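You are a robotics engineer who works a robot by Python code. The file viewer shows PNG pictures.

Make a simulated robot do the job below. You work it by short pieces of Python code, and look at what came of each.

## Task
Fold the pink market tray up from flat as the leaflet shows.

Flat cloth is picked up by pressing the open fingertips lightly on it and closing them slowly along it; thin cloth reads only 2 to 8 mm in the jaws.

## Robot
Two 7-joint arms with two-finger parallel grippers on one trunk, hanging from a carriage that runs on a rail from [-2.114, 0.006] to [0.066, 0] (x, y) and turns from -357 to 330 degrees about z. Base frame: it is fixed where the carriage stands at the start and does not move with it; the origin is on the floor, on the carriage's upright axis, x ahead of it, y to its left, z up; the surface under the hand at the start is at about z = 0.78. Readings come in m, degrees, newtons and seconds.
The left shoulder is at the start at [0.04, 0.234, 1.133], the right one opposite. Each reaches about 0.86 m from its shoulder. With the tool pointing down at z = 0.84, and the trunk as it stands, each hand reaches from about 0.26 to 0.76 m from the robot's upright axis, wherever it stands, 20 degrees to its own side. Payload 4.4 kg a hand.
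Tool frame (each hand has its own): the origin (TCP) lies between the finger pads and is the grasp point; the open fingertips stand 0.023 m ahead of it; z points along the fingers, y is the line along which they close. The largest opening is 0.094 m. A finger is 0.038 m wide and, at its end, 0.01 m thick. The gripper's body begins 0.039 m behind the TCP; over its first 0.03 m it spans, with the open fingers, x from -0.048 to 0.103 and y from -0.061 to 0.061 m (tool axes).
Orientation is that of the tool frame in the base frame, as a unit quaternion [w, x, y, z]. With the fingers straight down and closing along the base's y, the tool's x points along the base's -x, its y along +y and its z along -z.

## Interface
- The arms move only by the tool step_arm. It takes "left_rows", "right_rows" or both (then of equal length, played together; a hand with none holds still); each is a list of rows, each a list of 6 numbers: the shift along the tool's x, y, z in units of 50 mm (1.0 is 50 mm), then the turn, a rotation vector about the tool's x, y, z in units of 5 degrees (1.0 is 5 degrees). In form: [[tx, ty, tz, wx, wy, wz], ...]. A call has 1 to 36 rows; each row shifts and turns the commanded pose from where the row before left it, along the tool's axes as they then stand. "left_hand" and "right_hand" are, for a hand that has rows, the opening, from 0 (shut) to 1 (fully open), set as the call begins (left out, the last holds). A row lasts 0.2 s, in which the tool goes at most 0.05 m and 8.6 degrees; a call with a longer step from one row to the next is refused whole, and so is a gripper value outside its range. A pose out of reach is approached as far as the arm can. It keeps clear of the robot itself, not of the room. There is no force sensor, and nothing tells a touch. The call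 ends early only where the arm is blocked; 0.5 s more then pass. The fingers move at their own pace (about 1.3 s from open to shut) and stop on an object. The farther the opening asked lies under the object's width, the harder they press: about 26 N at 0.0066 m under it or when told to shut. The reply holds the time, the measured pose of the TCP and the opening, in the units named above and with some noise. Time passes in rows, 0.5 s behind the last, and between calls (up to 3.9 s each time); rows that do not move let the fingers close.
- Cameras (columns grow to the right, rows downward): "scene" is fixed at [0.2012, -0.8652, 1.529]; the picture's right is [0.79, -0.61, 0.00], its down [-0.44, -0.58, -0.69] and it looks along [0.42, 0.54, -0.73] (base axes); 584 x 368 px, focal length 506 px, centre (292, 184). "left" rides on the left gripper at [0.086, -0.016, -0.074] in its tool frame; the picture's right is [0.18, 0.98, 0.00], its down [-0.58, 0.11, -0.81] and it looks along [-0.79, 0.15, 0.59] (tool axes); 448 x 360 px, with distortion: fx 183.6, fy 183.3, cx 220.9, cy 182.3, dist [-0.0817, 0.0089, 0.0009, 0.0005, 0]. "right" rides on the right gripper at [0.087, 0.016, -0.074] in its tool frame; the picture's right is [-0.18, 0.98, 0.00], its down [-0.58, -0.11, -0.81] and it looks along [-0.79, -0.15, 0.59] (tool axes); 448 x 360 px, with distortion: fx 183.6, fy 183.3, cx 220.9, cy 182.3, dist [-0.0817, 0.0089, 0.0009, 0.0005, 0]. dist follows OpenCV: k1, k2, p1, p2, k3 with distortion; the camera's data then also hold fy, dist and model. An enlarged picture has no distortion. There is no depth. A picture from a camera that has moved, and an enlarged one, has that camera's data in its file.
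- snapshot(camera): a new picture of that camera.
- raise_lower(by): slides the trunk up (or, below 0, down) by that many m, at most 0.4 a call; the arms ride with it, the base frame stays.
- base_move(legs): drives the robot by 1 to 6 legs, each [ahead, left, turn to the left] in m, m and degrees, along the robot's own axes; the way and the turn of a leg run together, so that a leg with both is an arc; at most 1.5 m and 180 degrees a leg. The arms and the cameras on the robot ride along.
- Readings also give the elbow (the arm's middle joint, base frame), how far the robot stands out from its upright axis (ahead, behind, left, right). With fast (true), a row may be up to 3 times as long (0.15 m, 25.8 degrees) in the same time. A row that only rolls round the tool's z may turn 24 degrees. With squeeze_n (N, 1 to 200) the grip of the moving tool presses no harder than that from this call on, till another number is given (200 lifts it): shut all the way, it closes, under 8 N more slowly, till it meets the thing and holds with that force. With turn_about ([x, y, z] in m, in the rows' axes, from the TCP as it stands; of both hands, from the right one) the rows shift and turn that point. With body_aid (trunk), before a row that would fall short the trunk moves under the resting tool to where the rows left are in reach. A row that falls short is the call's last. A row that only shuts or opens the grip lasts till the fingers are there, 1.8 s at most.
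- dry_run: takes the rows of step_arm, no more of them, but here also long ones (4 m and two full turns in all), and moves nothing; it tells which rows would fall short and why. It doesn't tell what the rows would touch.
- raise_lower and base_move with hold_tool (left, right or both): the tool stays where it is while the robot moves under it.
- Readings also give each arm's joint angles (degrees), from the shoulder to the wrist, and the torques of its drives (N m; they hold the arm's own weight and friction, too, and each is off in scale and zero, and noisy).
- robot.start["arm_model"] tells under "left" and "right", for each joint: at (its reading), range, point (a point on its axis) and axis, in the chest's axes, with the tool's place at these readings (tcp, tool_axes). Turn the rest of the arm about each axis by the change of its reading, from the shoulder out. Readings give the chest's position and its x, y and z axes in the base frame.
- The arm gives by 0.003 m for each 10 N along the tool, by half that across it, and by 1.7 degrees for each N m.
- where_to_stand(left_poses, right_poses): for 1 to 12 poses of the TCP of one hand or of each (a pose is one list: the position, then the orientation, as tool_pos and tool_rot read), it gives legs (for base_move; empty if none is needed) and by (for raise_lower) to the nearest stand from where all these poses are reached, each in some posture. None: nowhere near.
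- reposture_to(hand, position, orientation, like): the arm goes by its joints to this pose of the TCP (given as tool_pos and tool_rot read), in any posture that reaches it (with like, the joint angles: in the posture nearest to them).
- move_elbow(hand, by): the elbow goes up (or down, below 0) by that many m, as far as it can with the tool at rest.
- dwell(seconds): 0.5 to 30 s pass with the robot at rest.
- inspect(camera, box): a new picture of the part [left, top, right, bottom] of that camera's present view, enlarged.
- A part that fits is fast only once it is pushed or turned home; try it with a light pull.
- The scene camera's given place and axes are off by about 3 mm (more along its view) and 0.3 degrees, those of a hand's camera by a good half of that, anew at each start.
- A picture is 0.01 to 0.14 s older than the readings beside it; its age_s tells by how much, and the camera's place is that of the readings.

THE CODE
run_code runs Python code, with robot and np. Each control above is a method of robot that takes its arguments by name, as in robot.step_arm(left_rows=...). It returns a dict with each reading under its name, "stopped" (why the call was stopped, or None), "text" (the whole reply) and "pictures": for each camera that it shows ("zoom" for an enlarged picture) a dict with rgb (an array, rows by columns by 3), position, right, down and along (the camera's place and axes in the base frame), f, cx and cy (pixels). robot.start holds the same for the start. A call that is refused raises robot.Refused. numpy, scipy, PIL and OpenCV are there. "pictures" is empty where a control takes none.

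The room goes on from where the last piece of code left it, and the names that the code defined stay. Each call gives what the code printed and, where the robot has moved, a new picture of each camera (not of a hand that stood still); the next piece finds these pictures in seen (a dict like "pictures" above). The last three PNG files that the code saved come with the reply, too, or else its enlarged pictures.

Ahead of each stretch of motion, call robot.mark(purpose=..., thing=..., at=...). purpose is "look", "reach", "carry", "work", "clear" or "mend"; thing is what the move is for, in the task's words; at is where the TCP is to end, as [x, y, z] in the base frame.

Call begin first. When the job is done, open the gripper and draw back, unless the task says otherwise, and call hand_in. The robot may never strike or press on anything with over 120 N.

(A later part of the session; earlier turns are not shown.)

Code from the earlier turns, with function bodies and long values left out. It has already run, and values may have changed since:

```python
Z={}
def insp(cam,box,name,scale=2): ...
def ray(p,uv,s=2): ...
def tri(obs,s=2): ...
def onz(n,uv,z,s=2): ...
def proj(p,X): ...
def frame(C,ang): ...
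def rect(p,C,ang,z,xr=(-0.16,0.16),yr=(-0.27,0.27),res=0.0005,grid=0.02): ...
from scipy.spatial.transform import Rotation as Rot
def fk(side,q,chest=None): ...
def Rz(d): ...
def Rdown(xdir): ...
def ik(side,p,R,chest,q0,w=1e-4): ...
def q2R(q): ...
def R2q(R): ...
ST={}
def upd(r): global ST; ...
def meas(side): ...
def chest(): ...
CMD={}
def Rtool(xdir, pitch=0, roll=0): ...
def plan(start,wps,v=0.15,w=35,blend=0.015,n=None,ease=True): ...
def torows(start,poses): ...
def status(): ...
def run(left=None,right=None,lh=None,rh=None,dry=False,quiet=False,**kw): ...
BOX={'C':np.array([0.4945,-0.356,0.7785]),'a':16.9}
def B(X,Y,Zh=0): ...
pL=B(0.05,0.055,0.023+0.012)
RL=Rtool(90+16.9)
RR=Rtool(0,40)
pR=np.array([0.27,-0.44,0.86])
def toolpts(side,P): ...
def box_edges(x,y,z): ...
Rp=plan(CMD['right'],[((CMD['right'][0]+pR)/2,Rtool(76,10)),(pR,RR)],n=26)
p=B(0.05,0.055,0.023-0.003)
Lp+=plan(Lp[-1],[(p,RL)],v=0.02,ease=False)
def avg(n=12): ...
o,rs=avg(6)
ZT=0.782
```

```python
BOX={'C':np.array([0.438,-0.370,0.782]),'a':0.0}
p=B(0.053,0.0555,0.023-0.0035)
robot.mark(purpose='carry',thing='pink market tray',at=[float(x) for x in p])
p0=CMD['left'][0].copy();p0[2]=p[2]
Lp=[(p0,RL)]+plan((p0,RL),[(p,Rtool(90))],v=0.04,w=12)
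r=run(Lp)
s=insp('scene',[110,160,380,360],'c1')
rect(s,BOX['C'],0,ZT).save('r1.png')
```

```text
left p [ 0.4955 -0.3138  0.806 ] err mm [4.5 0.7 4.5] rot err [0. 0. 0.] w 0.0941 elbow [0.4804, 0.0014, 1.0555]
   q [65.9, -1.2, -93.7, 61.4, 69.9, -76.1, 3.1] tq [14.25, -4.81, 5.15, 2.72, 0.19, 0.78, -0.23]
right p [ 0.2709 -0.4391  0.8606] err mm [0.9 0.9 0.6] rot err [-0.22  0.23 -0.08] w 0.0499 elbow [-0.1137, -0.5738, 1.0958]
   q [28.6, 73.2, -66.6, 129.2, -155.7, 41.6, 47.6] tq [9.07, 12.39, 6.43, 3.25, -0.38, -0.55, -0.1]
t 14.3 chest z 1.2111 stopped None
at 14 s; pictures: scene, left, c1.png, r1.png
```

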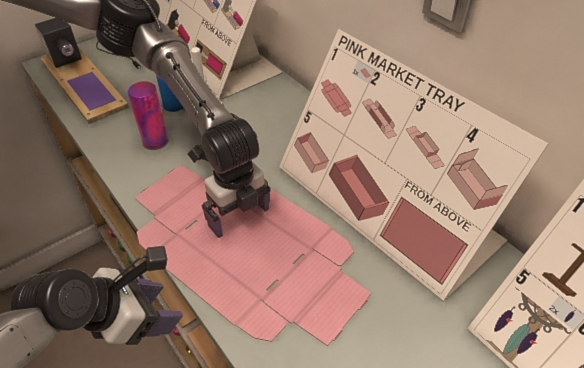

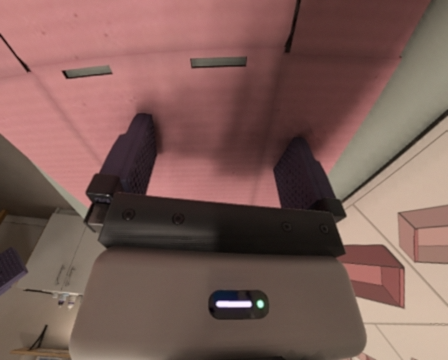

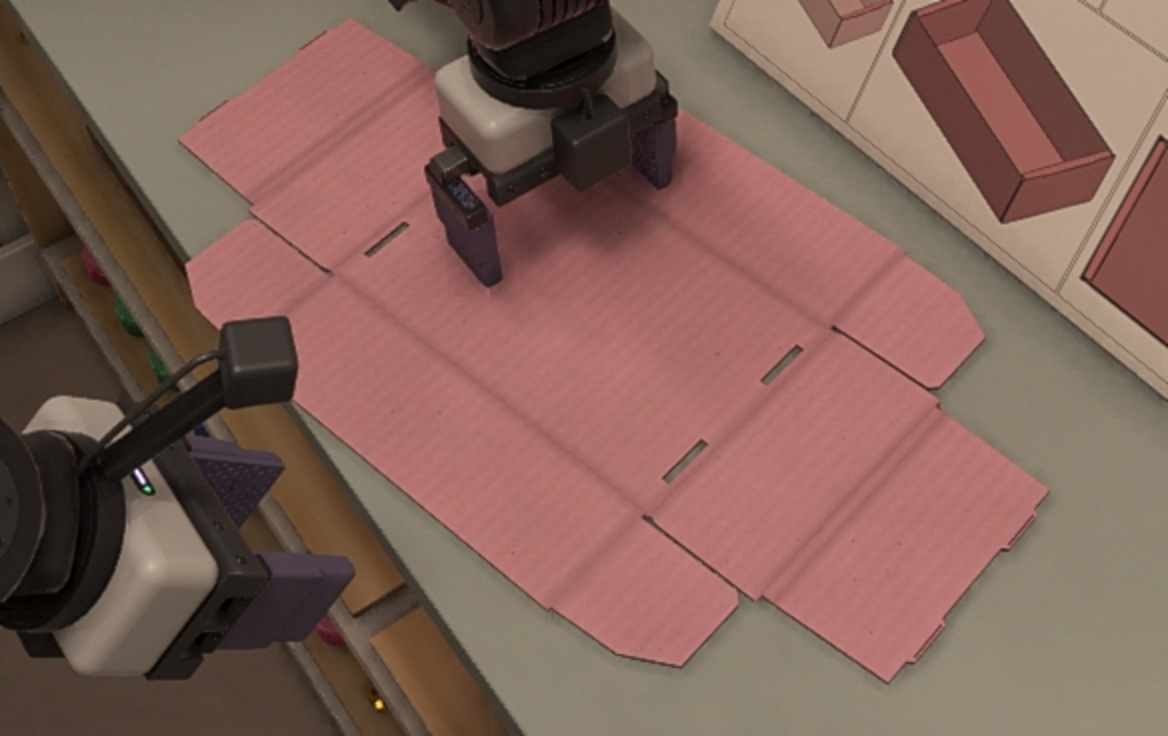

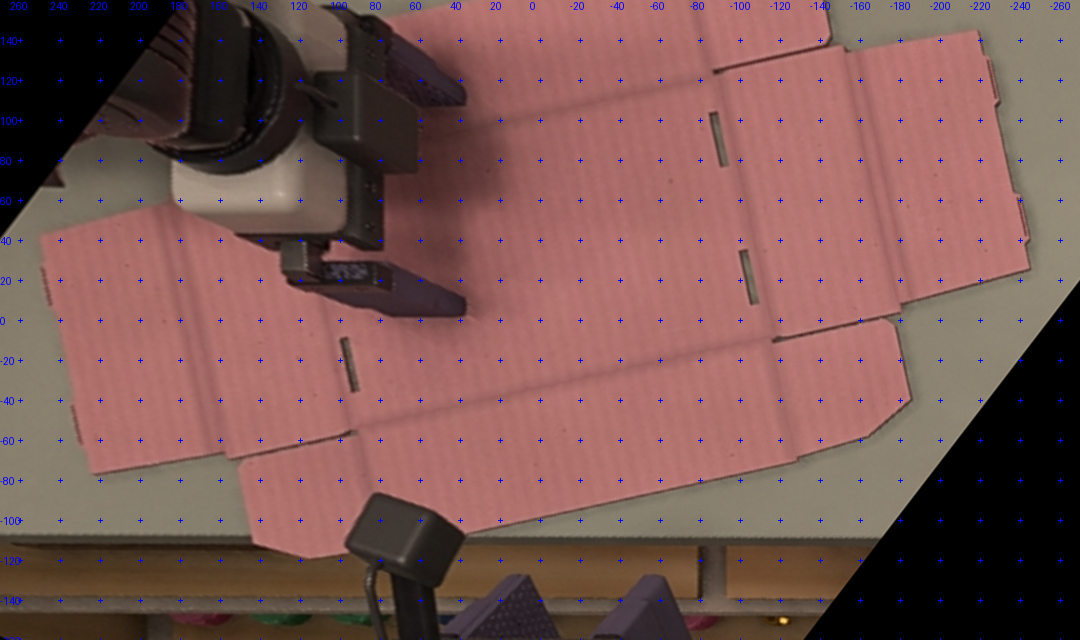

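```python
def avg(n=8):
    rs=[upd(robot.dwell(seconds=0.5)) for _ in range(n)]
    out={}
    for s in ('left','right'):
        P=np.array([r[s+'_tool_pos'] for r in rs]);T=np.array([r[s+'_joint torques'] for r in rs]);Q=np.array([r[s+'_joint angles'] for r in rs])
        out[s]=(P.mean(0),Q.mean(0),T.mean(0))
        print(s,P.mean(0),'err mm',((P.mean(0)-CMD[s][0])*1000).round(2),'sd',(P.std(0)*1000).round(2),'tq',T.mean(0).round(2),T.std(0).round(2))
    return out,rs
o,rs=avg(8)
print(np.array([r['left_tool_pos'] for r in rs]))
print(np.array([r['left_joint angles'] for r in rs]))
print(np.array([r['chest position'] for r in rs]))
def jac(side,q):
    ch=chest();p,R,_=fk(side,q,ch);J=np.zeros((6,7))
    for i in range(7):
        dq=np.zeros(7);dq[i]=0.01;p2,R2,_=fk(side,q+dq,ch)
        J[:3,i]=(p2-p)/np.radians(.01);J[3:,i]=Rot.from_matrix(R2@R.T).as_rotvec()/np.radians(.01)
    return J
print(jac('left',o['left'][1]))
print(fk('left',o['left'][1],chest())[0])
insp('left',[0,0,448,200],'c2')
```

```text
left [ 0.4954 -0.3138  0.806 ] err mm [4.4  0.67 4.5 ] sd [0.   0.04 0.  ] tq [14.33 -4.81  5.11  2.95  0.33  0.66 -0.24] [0.12 0.13 0.27 0.13 0.02 0.02 0.01]
right [ 0.2708 -0.4394  0.8607] err mm [0.8 0.6 0.7] sd [0. 0. 0.] tq [ 9.05 12.28  6.48  3.33 -0.36 -0.55 -0.1 ] [0.04 0.07 0.04 0.04 0.01 0.01 0.01]
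[[ 0.4954 -0.3138  0.806 ]
 [ 0.4954 -0.3138  0.806 ]
 [ 0.4954 -0.3138  0.806 ]
 [ 0.4954 -0.3138  0.806 ]
 [ 0.4954 -0.3138  0.806 ]
 [ 0.4954 -0.3138  0.806 ]
 [ 0.4954 -0.3139  0.806 ]
 [ 0.4954 -0.3139  0.806 ]]
[[ 65.9  -1.2 -93.7  61.5  69.9 -76.1   3.1]
 [ 65.9  -1.2 -93.7  61.5  69.9 -76.1   3.1]
 [ 65.9  -1.2 -93.7  61.5  69.9 -76.1   3.1]
 [ 65.9  -1.2 -93.7  61.5  69.9 -76.1   3.1]
 [ 65.9  -1.2 -93.7  61.5  69.9 -76.1   3.1]
 [ 65.9  -1.2 -93.7  61.5  69.9 -76.1   3.1]
 [ 65.9  -1.2 -93.7  61.5  69.9 -76.1   3.1]
 [ 65.9  -1.2 -93.7  61.5  69.9 -76.1   3.1]]
[[ 0.055  -0.0006  1.211 ]
 [ 0.055  -0.0006  1.211 ]
 [ 0.055  -0.0006  1.211 ]
 [ 0.055  -0.0007  1.211 ]
 [ 0.055  -0.0007  1.211 ]
 [ 0.055  -0.0007  1.211 ]
 [ 0.055  -0.0007  1.211 ]
 [ 0.055  -0.0007  1.211 ]]
[[ 0.3595  0.5365  0.0297 -0.3479 -0.1569 -0.0088 -0.    ]
 [-0.1848  0.4182 -0.2036 -0.094   0.0085 -0.1618 -0.    ]
 [ 0.4952 -0.1275  0.2759  0.1012  0.      0.0002  0.    ]
 [-0.4566  0.3623 -0.8028 -0.331   0.0528 -0.9985  0.0001]
 [-0.8897 -0.1865  0.4353  0.2429  0.9695  0.0542  0.0011]
 [-0.0005  0.9132  0.4074 -0.9118  0.2392  0.      1.    ]]
[ 0.495  -0.3154  0.8068]
at 18 s; pictures: scene, c2.png
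```

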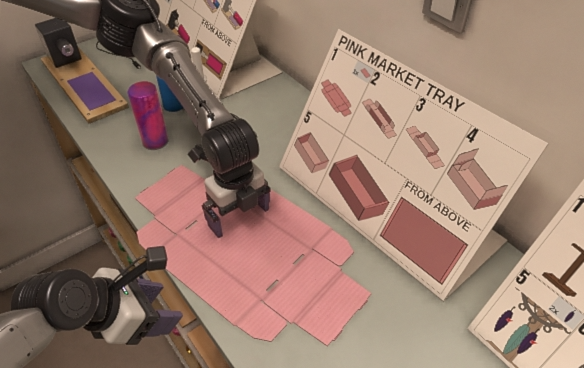

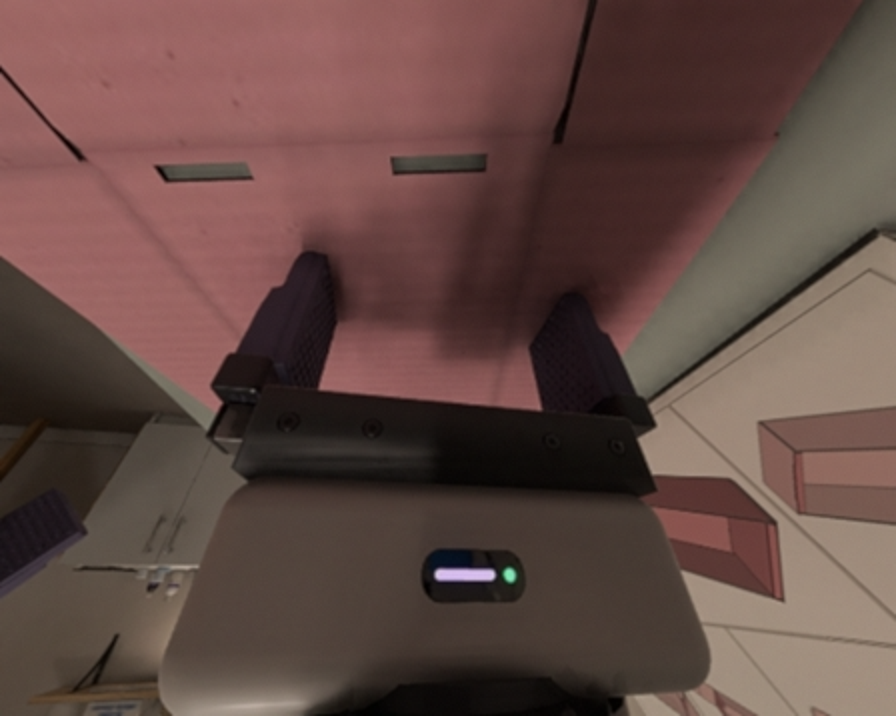

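```python
BOX={'C':np.array([0.4726,-0.367,0.7835]),'a':12.4}
def tcp_for(P,R,s,w,x=0.0): return np.array(P)-R@np.array([x,s*w/2,0.023])
RL=Rtool(90+BOX['a'],0,-2)
pL=tcp_for(B(0.138,0.062,0.008),RL,+1,0.094)
RR=Rtool(BOX['a'])
pR=B(0,-0.058,0.023-0.006)
m=meas('left')[0]
Lp=plan(CMD['left'],[(m+[0,0,0.003],CMD['left'][1]),(m+[0.008,0.003,0.02],CMD['left'][1]),(pL+[-0.005,0,0.012],RL),(pL,RL)],v=0.05,w=15,blend=0.008)
Rp=plan(CMD['right'],[(pR+[-0.04,-0.003,0.06],Rtool(BOX['a'],5)),(pR+[0,0,0.016],RR)],v=0.12,w=30,blend=0.03)
Rp+=plan(Rp[-1],[(pR,RR)],v=0.02,ease=False)
print(len(Lp),len(Rp))
r=run(Lp,Rp,dry=True)
if 'every row is in reach' in r['text']:
    robot.mark(purpose='reach',thing='far long wall of the pink market tray',at=[float(x) for x in pL])
    r=run(Lp,Rp,rh=0.085/0.094)
    s=insp('left',[60,0,400,220],'d1')
    rect(s,BOX['C'],np.radians(BOX['a']),0.7796,xr=(-0.08,0.16),yr=(-0.05,0.2),res=0.00025,grid=0.01).save('r1.png')
    insp('scene',[150,120,380,330],'d2')
```

```text
11 17
every row is in reach
left p [ 0.5494 -0.2857  0.8158] err mm [ 0.4  1.  -0.3] rot err [ 0.15 -0.11 -0.06] w 0.094 elbow [0.4977, 0.0233, 1.0599]
   q [66.3, 3.6, -89.6, 59.4, 71.9, -77.2, 7.0] tq [20.85, -2.85, 7.82, 2.96, 0.02, 0.06, -0.18]
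right p [ 0.4853 -0.4232  0.8054] err mm [0.2 0.4 4.9] rot err [0.11 0.01 0.  ] w 0.0851 elbow [0.1747, -0.4985, 1.0325]
   q [57.6, 28.8, -75.9, 75.7, -116.8, 80.8, 6.1] tq [16.81, 3.31, 4.63, 1.02, -0.31, -0.61, -0.09]
t 22.1 chest z 1.2107 stopped None
at 22 s; pictures: scene, right, left, d1.png, r1.png, d2.png
```

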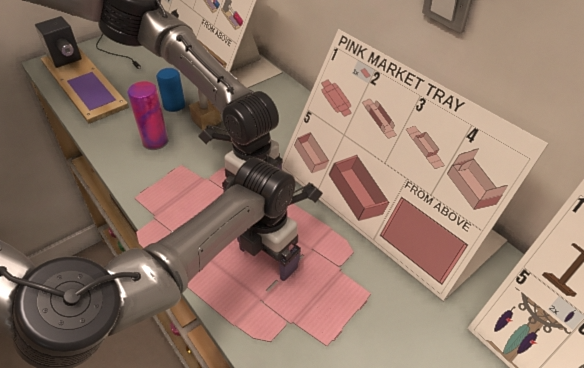

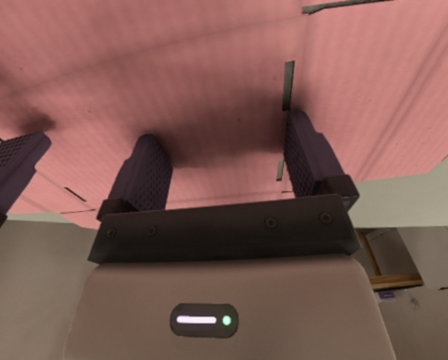

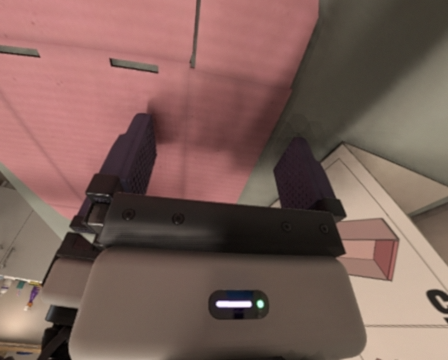

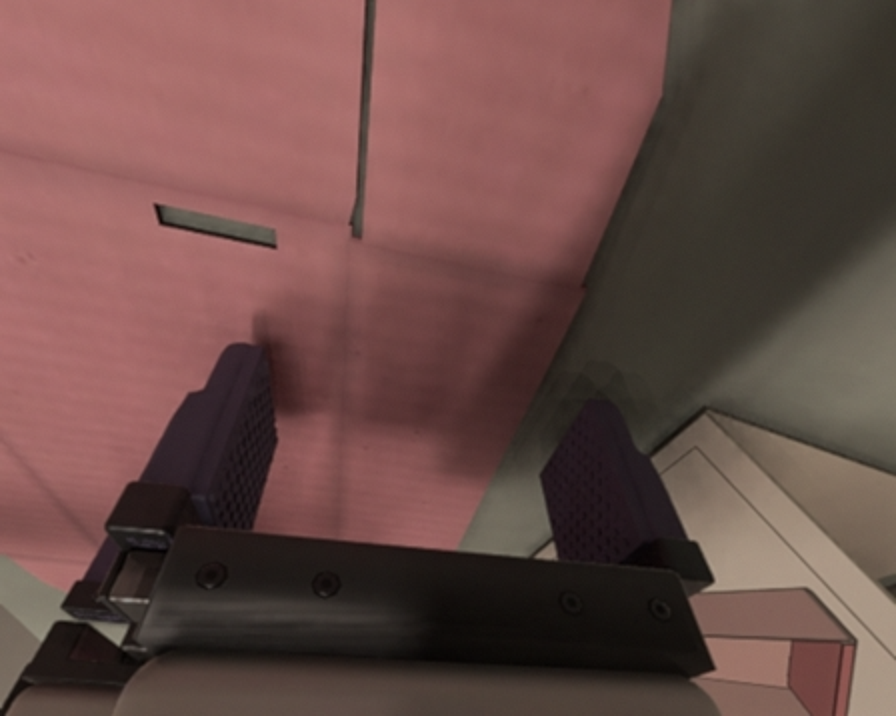

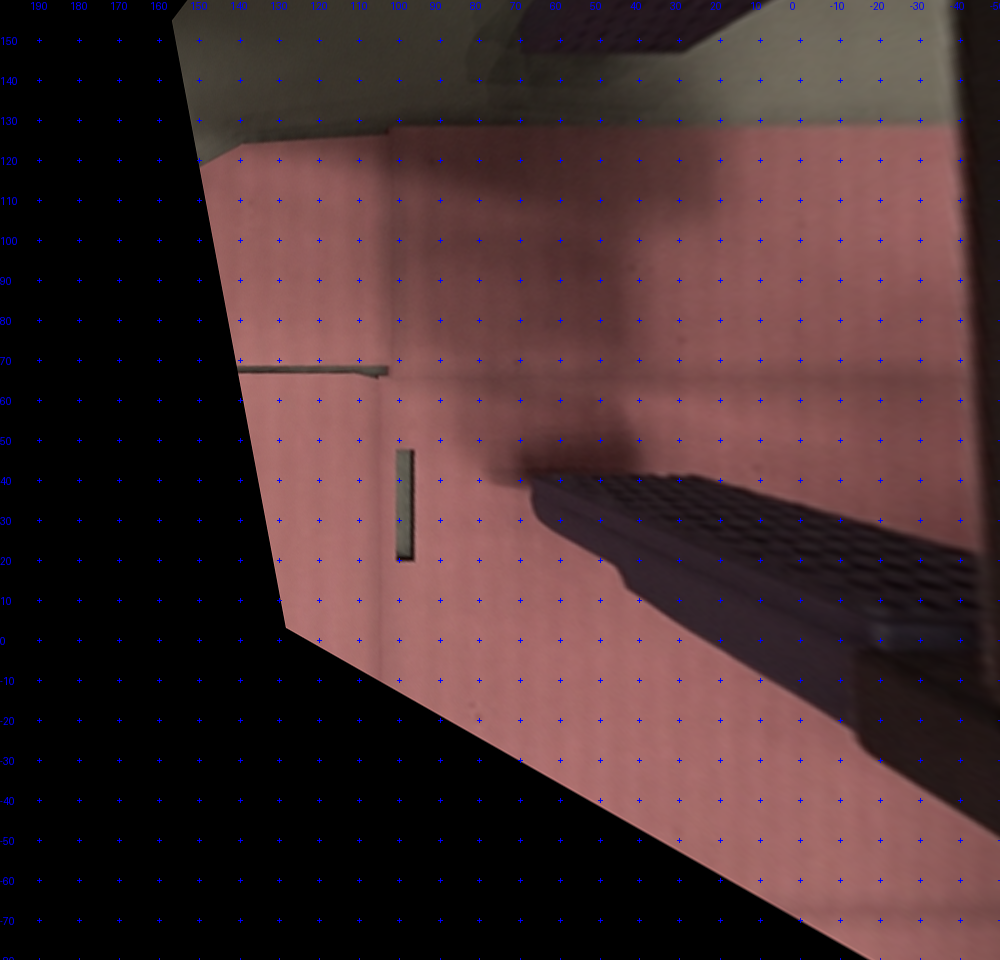

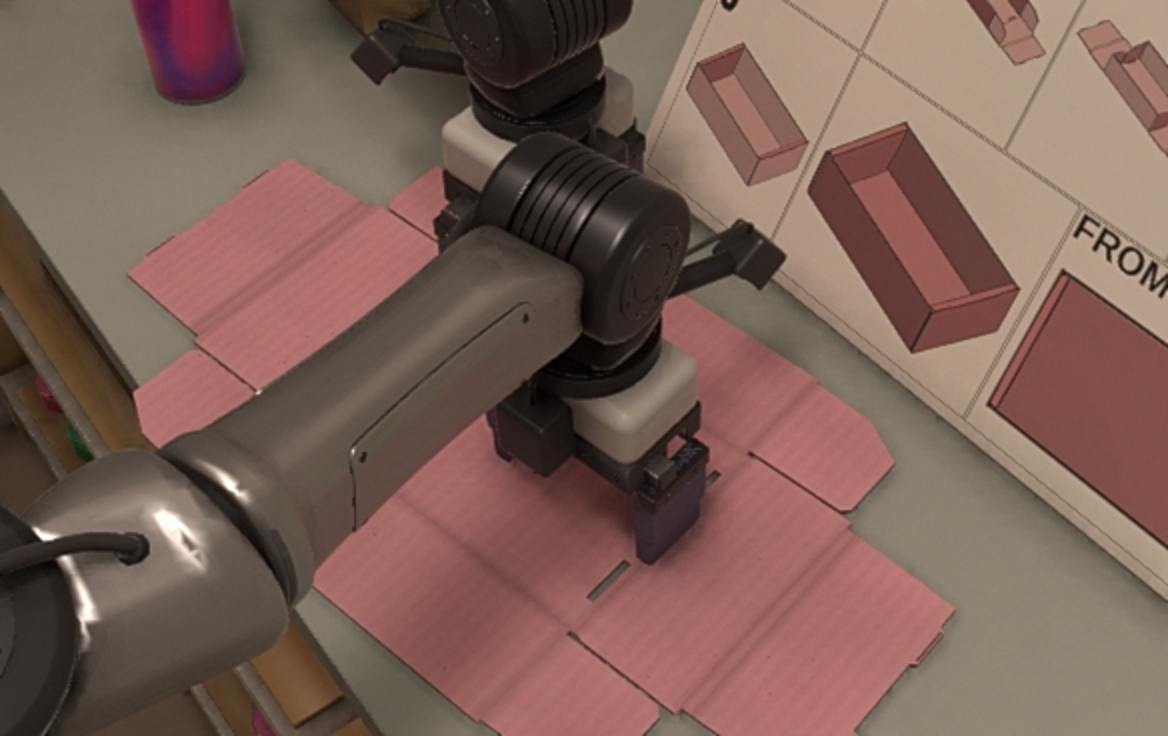

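```python
def toB(p): return Rz(-BOX['a'])@(np.array(p)-BOX['C'])
def padB(side,s,x=0.0):
    p,R=meas(side);w=ST[side+'_gripper_width'];return toB(p+R@np.array([x,s*w/2,0.023]))
pL=tcp_for(B(0.134,0.062,-0.0025),RL,+1,0.094)
Lp=plan(CMD['left'],[(pL,RL)],v=0.02,ease=False)
Rp=plan(CMD['right'],[(B(0,-0.058,0.023-0.008),RR)],n=2,ease=False)
r=run(Lp,Rp)
print(padB('left',1)*1000,padB('left',-1)*1000)
```

```text
left p [ 0.5463 -0.2872  0.8054] err mm [ 1.2  0.4 -0.2] rot err [ 0.15 -0.11 -0.06] w 0.094 elbow [0.4976, 0.0255, 1.0574]
   q [66.3, 3.2, -91.4, 58.9, 72.6, -75.6, 7.4] tq [20.67, -2.52, 7.85, 2.41, 0.05, -0.02, -0.15]
right p [ 0.4853 -0.4232  0.8054] err mm [0.2 0.4 6.9] rot err [0.11 0.01 0.  ] w 0.0851 elbow [0.1747, -0.4985, 1.0325]
   q [57.6, 28.9, -75.9, 75.8, -116.7, 80.9, 6.2] tq [15.81, 3.22, 4.21, 0.31, -0.46, -0.81, -0.12]
t 23.8 chest z 1.2103 stopped None
[135.3448  62.114   -2.6145] [41.3944 62.2086  0.4389]
at 24 s; pictures: scene, left
```

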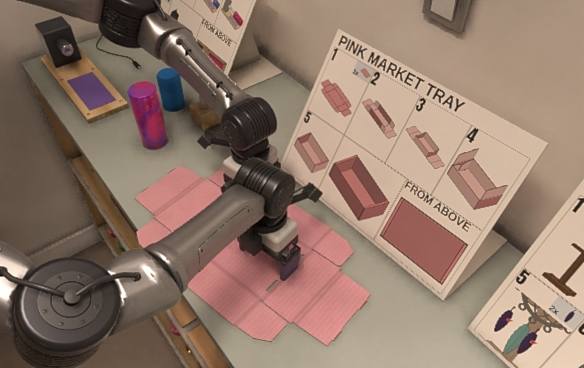

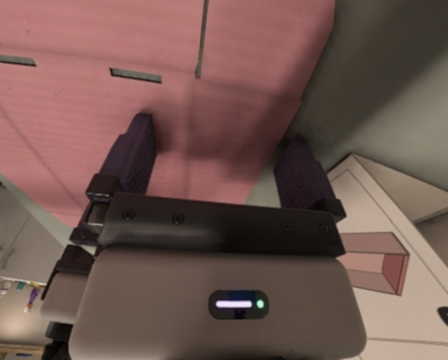

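```python
p1=tcp_for(B(0.133,0.062,-0.0037),RL,+1,0.094)
r=run(plan(CMD['left'],[(p1,RL)],n=1,ease=False))
print(padB('left',1)*1000,padB('left',-1)*1000)
p2=tcp_for(B(0.122,0.062,-0.0037),RL,+1,0.094)
r=run(plan(CMD['left'],[(p2,RL)],v=0.012,ease=False))
print(padB('left',1)*1000,padB('left',-1)*1000)
s=insp('left',[220,80,340,200],'e1')
```

```text
left p [ 0.5445 -0.2883  0.8046] err mm [ 0.4 -0.5  0.2] rot err [-0.03  0.03 -0.06] w 0.094 elbow [0.4983, 0.0212, 1.0559]
   q [66.2, 3.1, -91.4, 58.8, 72.6, -75.6, 7.5] tq [20.86, -2.86, 7.63, 2.6, 0.03, 0.08, -0.15]
right p [ 0.4853 -0.4232  0.8054] err mm [0.2 0.4 6.9] rot err [0.11 0.01 0.  ] w 0.0851 elbow [0.1747, -0.4985, 1.0325]
   q [57.6, 28.9, -75.9, 75.8, -116.7, 80.9, 6.2] tq [15.9, 3.03, 4.4, 0.04, -0.47, -0.77, -0.12]
t 24.4 chest z 1.2103 stopped None
[133.2739  61.3666  -3.5584] [39.3335 61.4651 -0.2124]
left p [ 0.5367 -0.2895  0.8063] err mm [3.4 0.7 1.9] rot err [ 0.17 -0.27  0.03] w 0.094 elbow [0.4956, 0.0251, 1.0544]
   q [66.0, 3.1, -91.6, 60.4, 71.9, -75.9, 9.2] tq [19.58, -4.85, 7.77, 4.51, 0.93, 0.09, -0.09]
right p [ 0.4854 -0.4234  0.8055] err mm [0.3 0.2 7. ] rot err [0.1  0.13 0.12] w 0.0851 elbow [0.1738, -0.4989, 1.0335]
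   q [57.6, 28.9, -75.9, 75.9, -116.7, 80.9, 6.0] tq [16.46, 2.47, 4.47, 0.52, -0.63, -1.17, 0.11]
t 25.6 chest z 1.2103 stopped None
[125.5431  61.9944  -1.5852] [31.5845 61.9432  1.2056]
at 26 s; pictures: scene, left, e1.png
```

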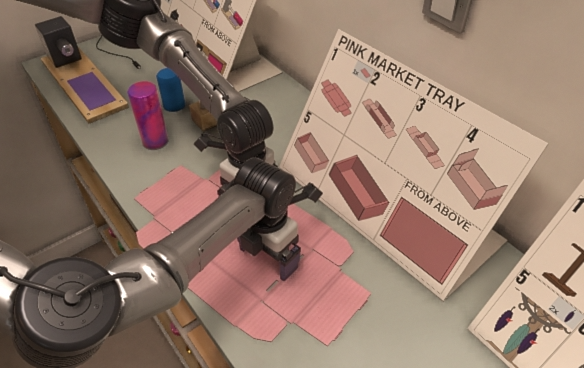

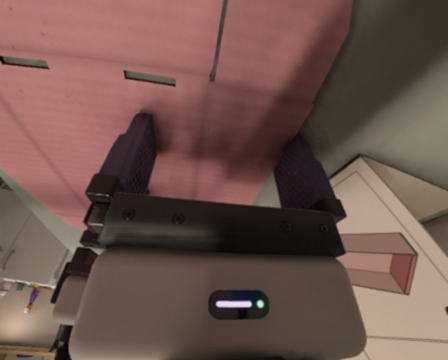

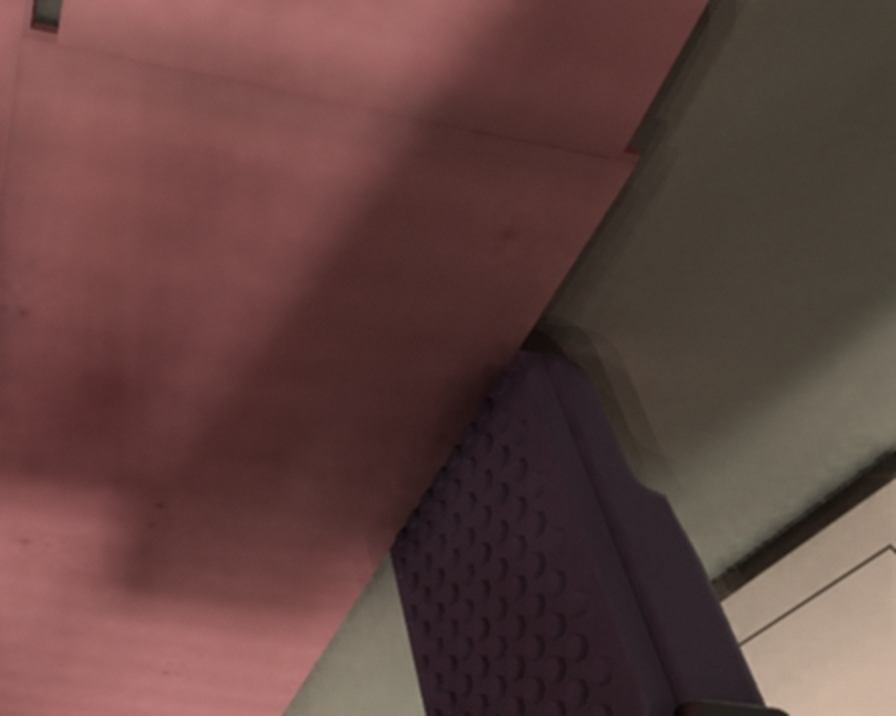

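```python
def arc_far(th):
    t=np.radians(th); return B(0.122-0.0635*(1-np.cos(t)),0.062,-0.0037+0.0635*np.sin(t))
Lp=[(tcp_for(arc_far(t),RL,+1,0.094),RL) for t in [1.5,4,7,10.5,14,18,22,25]]
robot.mark(purpose='work',thing='far long wall of the pink market tray',at=[float(x) for x in Lp[-1][0]])
r=run(Lp)
print(padB('left',1)*1000,padB('left',-1)*1000)
s=insp('left',[160,20,360,220],'e1')
s=insp('scene',[200,150,380,300],'e2')
```

```text
left p [ 0.5278 -0.2911  0.8319] err mm [0.3 0.3 0.6] rot err [ 0.13  0.05 -0.22] w 0.094 elbow [0.5048, 0.0264, 1.0659]
   q [67.6, 4.3, -90.5, 65.1, 72.4, -78.6, 11.9] tq [21.51, -2.25, 8.7, 3.14, -0.04, -0.05, -0.04]
right p [ 0.4854 -0.4235  0.8054] err mm [0.3 0.1 6.9] rot err [ 0.02 -0.23  0.  ] w 0.0851 elbow [0.1709, -0.4997, 1.0343]
   q [57.7, 28.9, -75.9, 75.8, -116.7, 80.9, 5.9] tq [15.85, 2.93, 4.37, 0.19, -0.28, -0.71, -0.04]
t 27.7 chest z 1.2103 stopped None
[116.3694  62.154   23.7553] [22.4287 62.5121 27.0735]
at 28 s; pictures: scene, left, e1.png, e2.png
```

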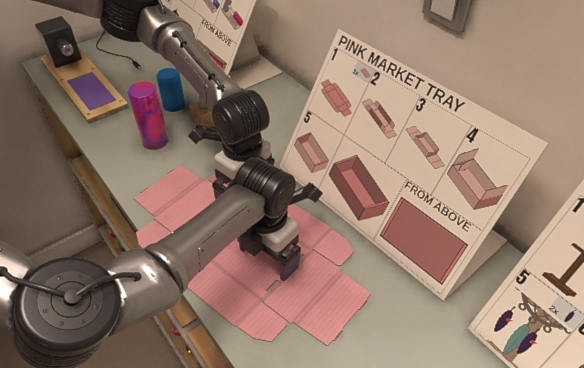

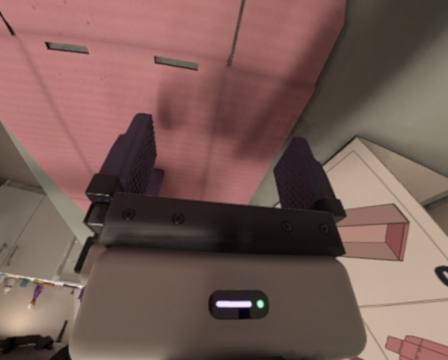

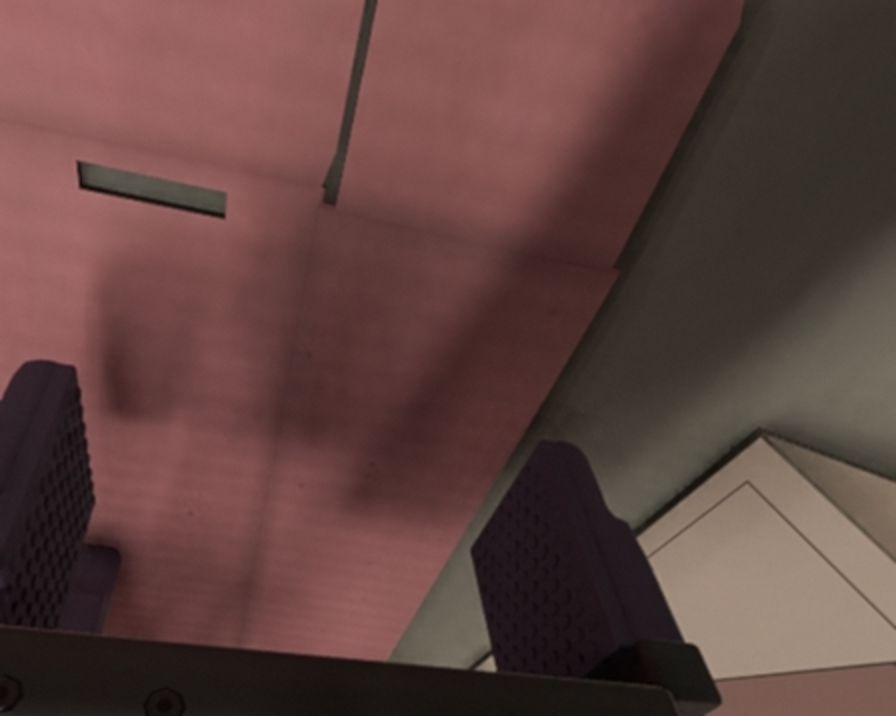

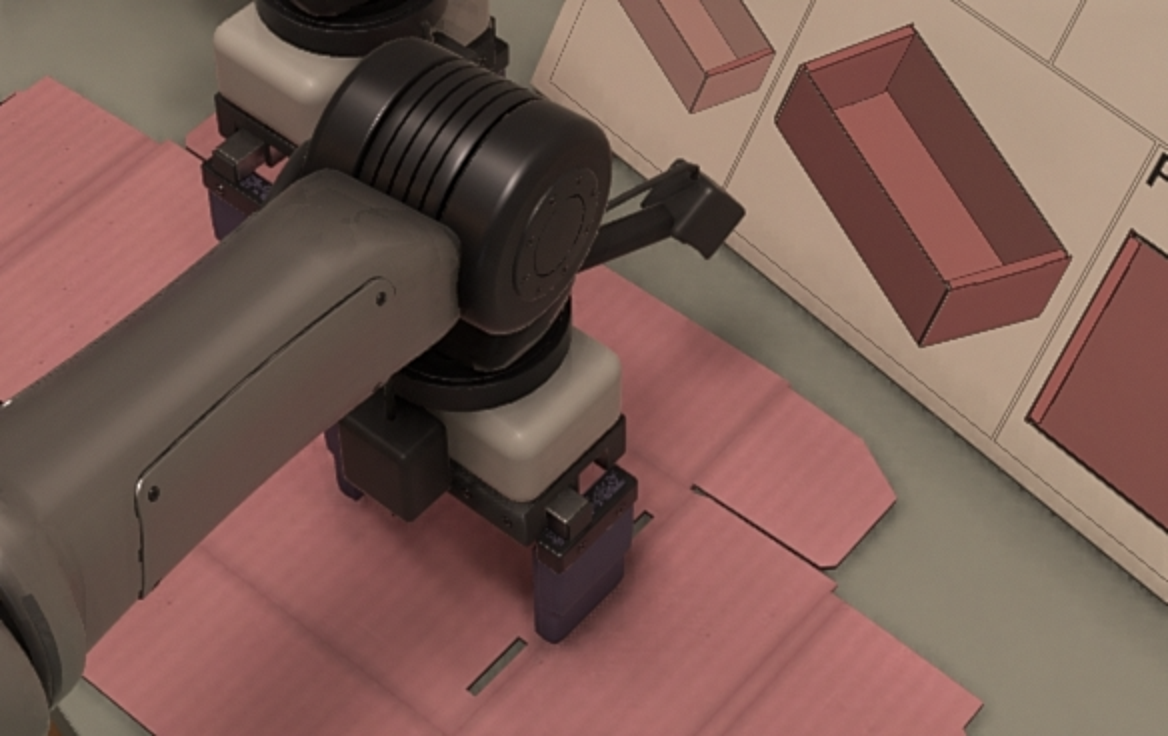

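```python
s=insp('scene',[290,200,380,270],'e3')
rect(Z['e2'],BOX['C'],np.radians(BOX['a']),0.782,xr=(-0.08,0.16),yr=(-0.25,0.0),res=0.00025,grid=0.01).save('r1.png')
rect(Z['c1'],BOX['C'],np.radians(BOX['a']),0.782,xr=(-0.08,0.16),yr=(-0.25,0.0),res=0.00025,grid=0.01).save('r2.png')
rect(Z['e1'],BOX['C'],np.radians(BOX['a']),0.7796,xr=(-0.08,0.16),yr=(-0.05,0.2),res=0.00025,grid=0.01).save('r3.png')
```

```text
at 28 s; pictures: r1.png, r2.png, r3.png
```

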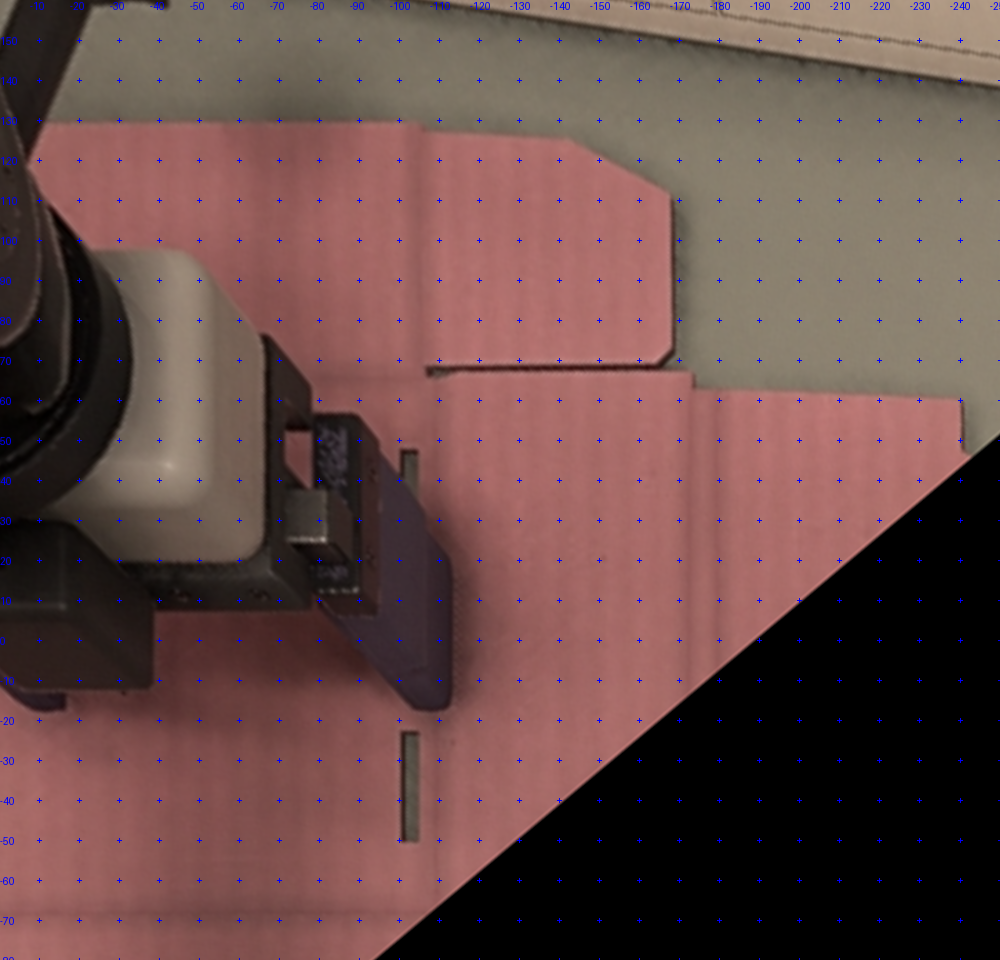

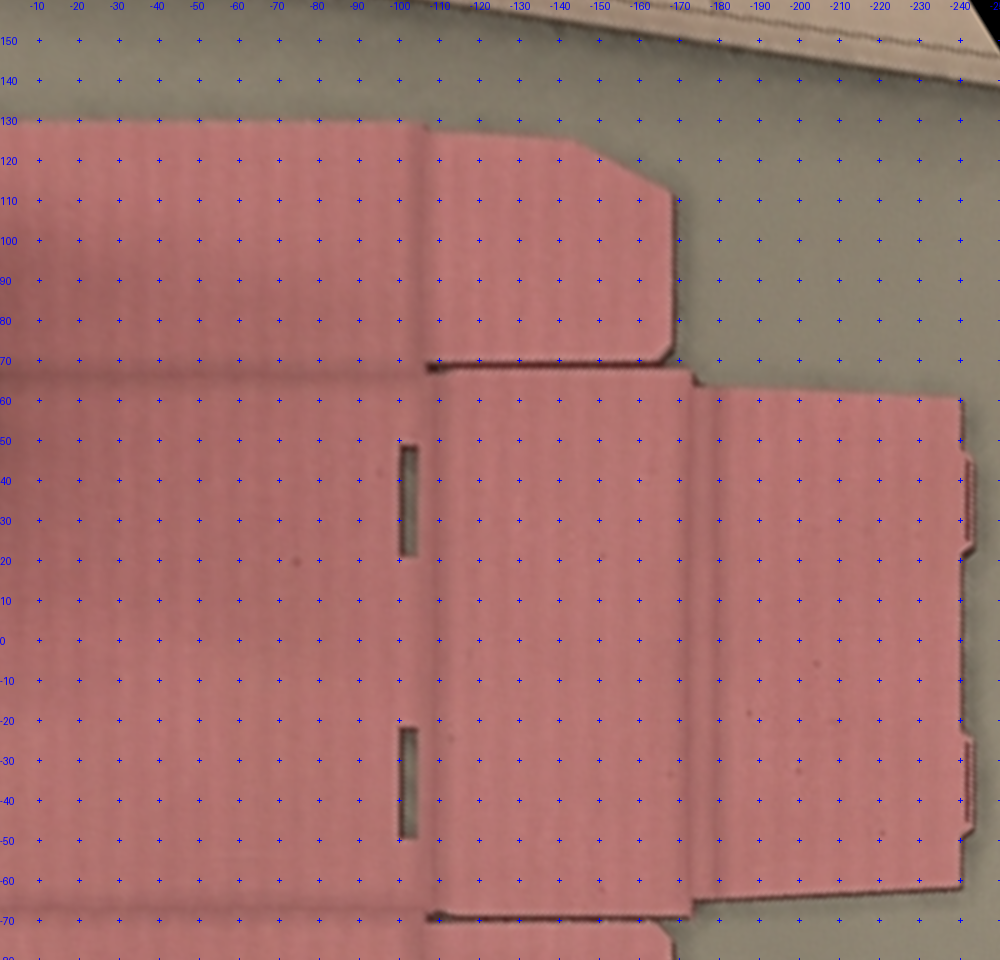

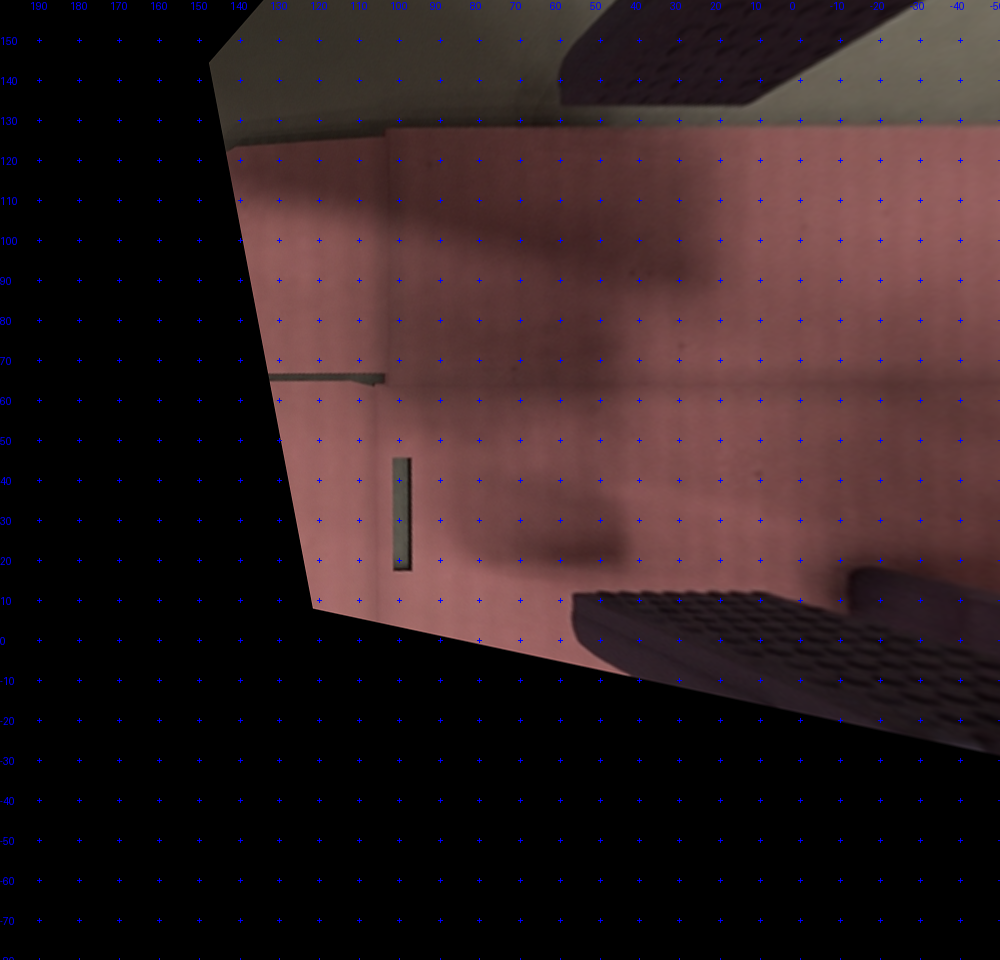

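```python
z=dict(insp('left',[220,80,340,200],'t0'))
p,R=meas('left')
print('cam in tool',R.T@(z['position']-p),R.T@z['along'])
p0=np.array([0.5367,-0.2895,0.8063]);R0=Rot.from_rotvec(np.radians([0.17,-0.27,0.03])).as_matrix()@RL
old=dict(z)
old['position']=p0+R0@R.T@(z['position']-p)
for k in ('right','down','along'): old[k]=R0@R.T@z[k]
for nm,uv in [('slit L',(32,27)),('slit R',(57,32)),('corner',(638,153)),('edge',(560,287)),('edge2',(285,712)),('pad near',(520,352)),('pad far',(392,547))]:
    print(nm,toB(onz(old,uv,0.7796))*1000)
for nm,uv in [('slit L',(324,202)),('slit R',(337,205)),('corner',(620,270)),('edge2',(390,658))]:
    print('now',nm,toB(onz('e1',uv,0.7796))*1000)
for nm,uv in [('slit L',(353,236)),('slit R',(364,238)),('corner',(586,288)),('edge2',(460,548))]:
    print('before',nm,toB(onz('d1',uv,0.7796))*1000)
J=jac('left',np.array([66.0,3.1,-91.6,60.4,71.9,-75.9,9.2]))
rr=R0@np.array([0,0.047,0.023]);Jp=J[:3]+np.cross(J[3:].T,rr).T
dt=np.array([-1.5,-2.35,-0.33,1.66,0.93,0.09,0.04]);W=1/np.array([.5,.5,.4,.4,.08,.08,.05])
print(np.linalg.lstsq(-Jp.T*W[:,None],dt*W,rcond=None)[0])
print(Jp)
s=insp('left',[265,125,325,185],'t1')
```

```text
cam in tool [ 0.0877 -0.0173 -0.076 ] [-0.7924  0.1504  0.5912]
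slit L [ 63.9917 103.2121  -3.9   ]
slit R [ 66.4037 103.2387  -3.9   ]
corner [127.2377 103.4419  -3.9   ]
edge [128.1872  87.0181  -3.9   ]
edge2 [128.6641 -10.1975  -3.9   ]
pad near [128.4797  77.4466  -3.9   ]
pad far [128.4553  39.438   -3.9   ]
now slit L [ 64.424  104.0867  -3.9   ]
now slit R [ 67.0254 104.0721  -3.9   ]
now corner [127.7194 103.7856  -3.9   ]
now edge2 [129.2594 -60.8292  -3.9   ]
before slit L [ 66.4909 103.3351  -3.9   ]
before slit R [ 69.1813 103.4231  -3.9   ]
before corner [127.986 103.042  -3.9  ]
before edge2 [130.2058 -35.686   -3.9   ]
[4.8055 0.5451 0.2396]
[[ 0.3815  0.5075  0.0321 -0.3338 -0.1828  0.01   -0.0101]
 [-0.1955  0.5066 -0.2024 -0.1736  0.0011 -0.1847  0.0459]
 [ 0.5562 -0.0982  0.2501  0.0879 -0.0396 -0.0071  0.0001]]
at 28 s; pictures: t0.png, t1.png
```

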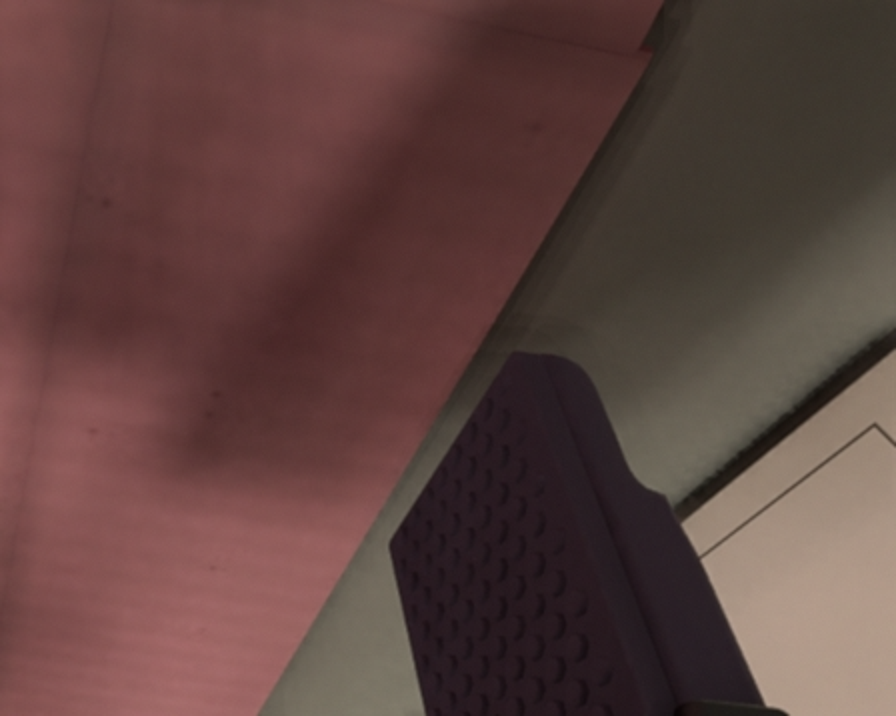

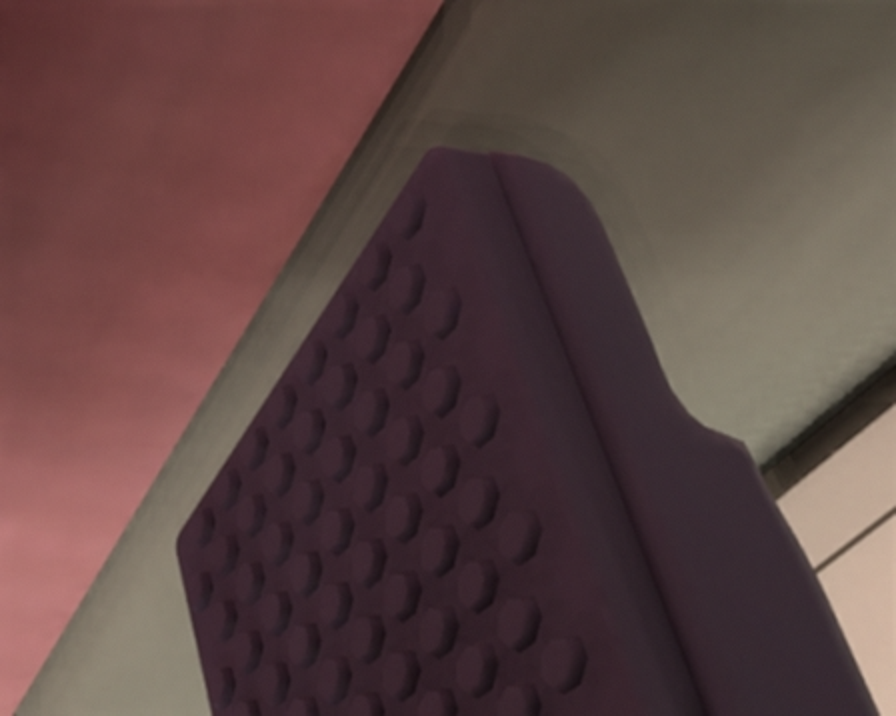

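```python
def RLr(r,pitch=0): return Rtool(90+BOX['a'],pitch,r)
def farpose(X,Zh,roll,Y=0.056,w=0.094,pitch=0):
    R=RLr(roll,pitch); return (tcp_for(B(X,Y,Zh),R,+1,w),R)
Lp=plan(CMD['left'],[farpose(0.134,0.012,-4),farpose(0.134,-0.0035,-4)],v=0.04,blend=0.005)
Lp+=plan(Lp[-1],[farpose(0.120,-0.0045,-4)],v=0.018,ease=False)
Rp=plan(CMD['right'],[(B(0,-0.058,0.023-0.014),RR)],n=4,ease=False)
robot.mark(purpose='mend',thing='far long wall of the pink market tray',at=[float(x) for x in Lp[-1][0]])
r=run(Lp,Rp)
print(padB('left',1)*1000,padB('left',-1)*1000)
s=insp('left',[220,80,340,200],'u1')
s=insp('scene',[290,200,380,270],'u2')
```

```text
left p [ 0.5404 -0.295   0.8055] err mm [6.8 1.3 0.3] rot err [-0.06 -0.66  0.04] w 0.094 elbow [0.496, 0.0215, 1.054]
   q [65.4, 2.3, -89.6, 58.0, 72.5, -76.1, 6.8] tq [17.74, -7.09, 7.24, 5.54, 1.51, -0.07, -0.1]
right p [ 0.4856 -0.4235  0.8053] err mm [ 0.5  0.1 12.8] rot err [ 0.01 -0.11  0.  ] w 0.0851 elbow [0.1709, -0.4997, 1.0343]
   q [57.6, 28.8, -75.9, 75.8, -116.7, 80.9, 6.0] tq [10.86, 2.92, 1.76, -2.42, -1.35, -2.28, -0.03]
t 30.0 chest z 1.2104 stopped None
[127.2482  55.6981  -3.7191] [33.4103 55.6593  1.7987]
at 30 s; pictures: scene, left, u1.png, u2.png
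```

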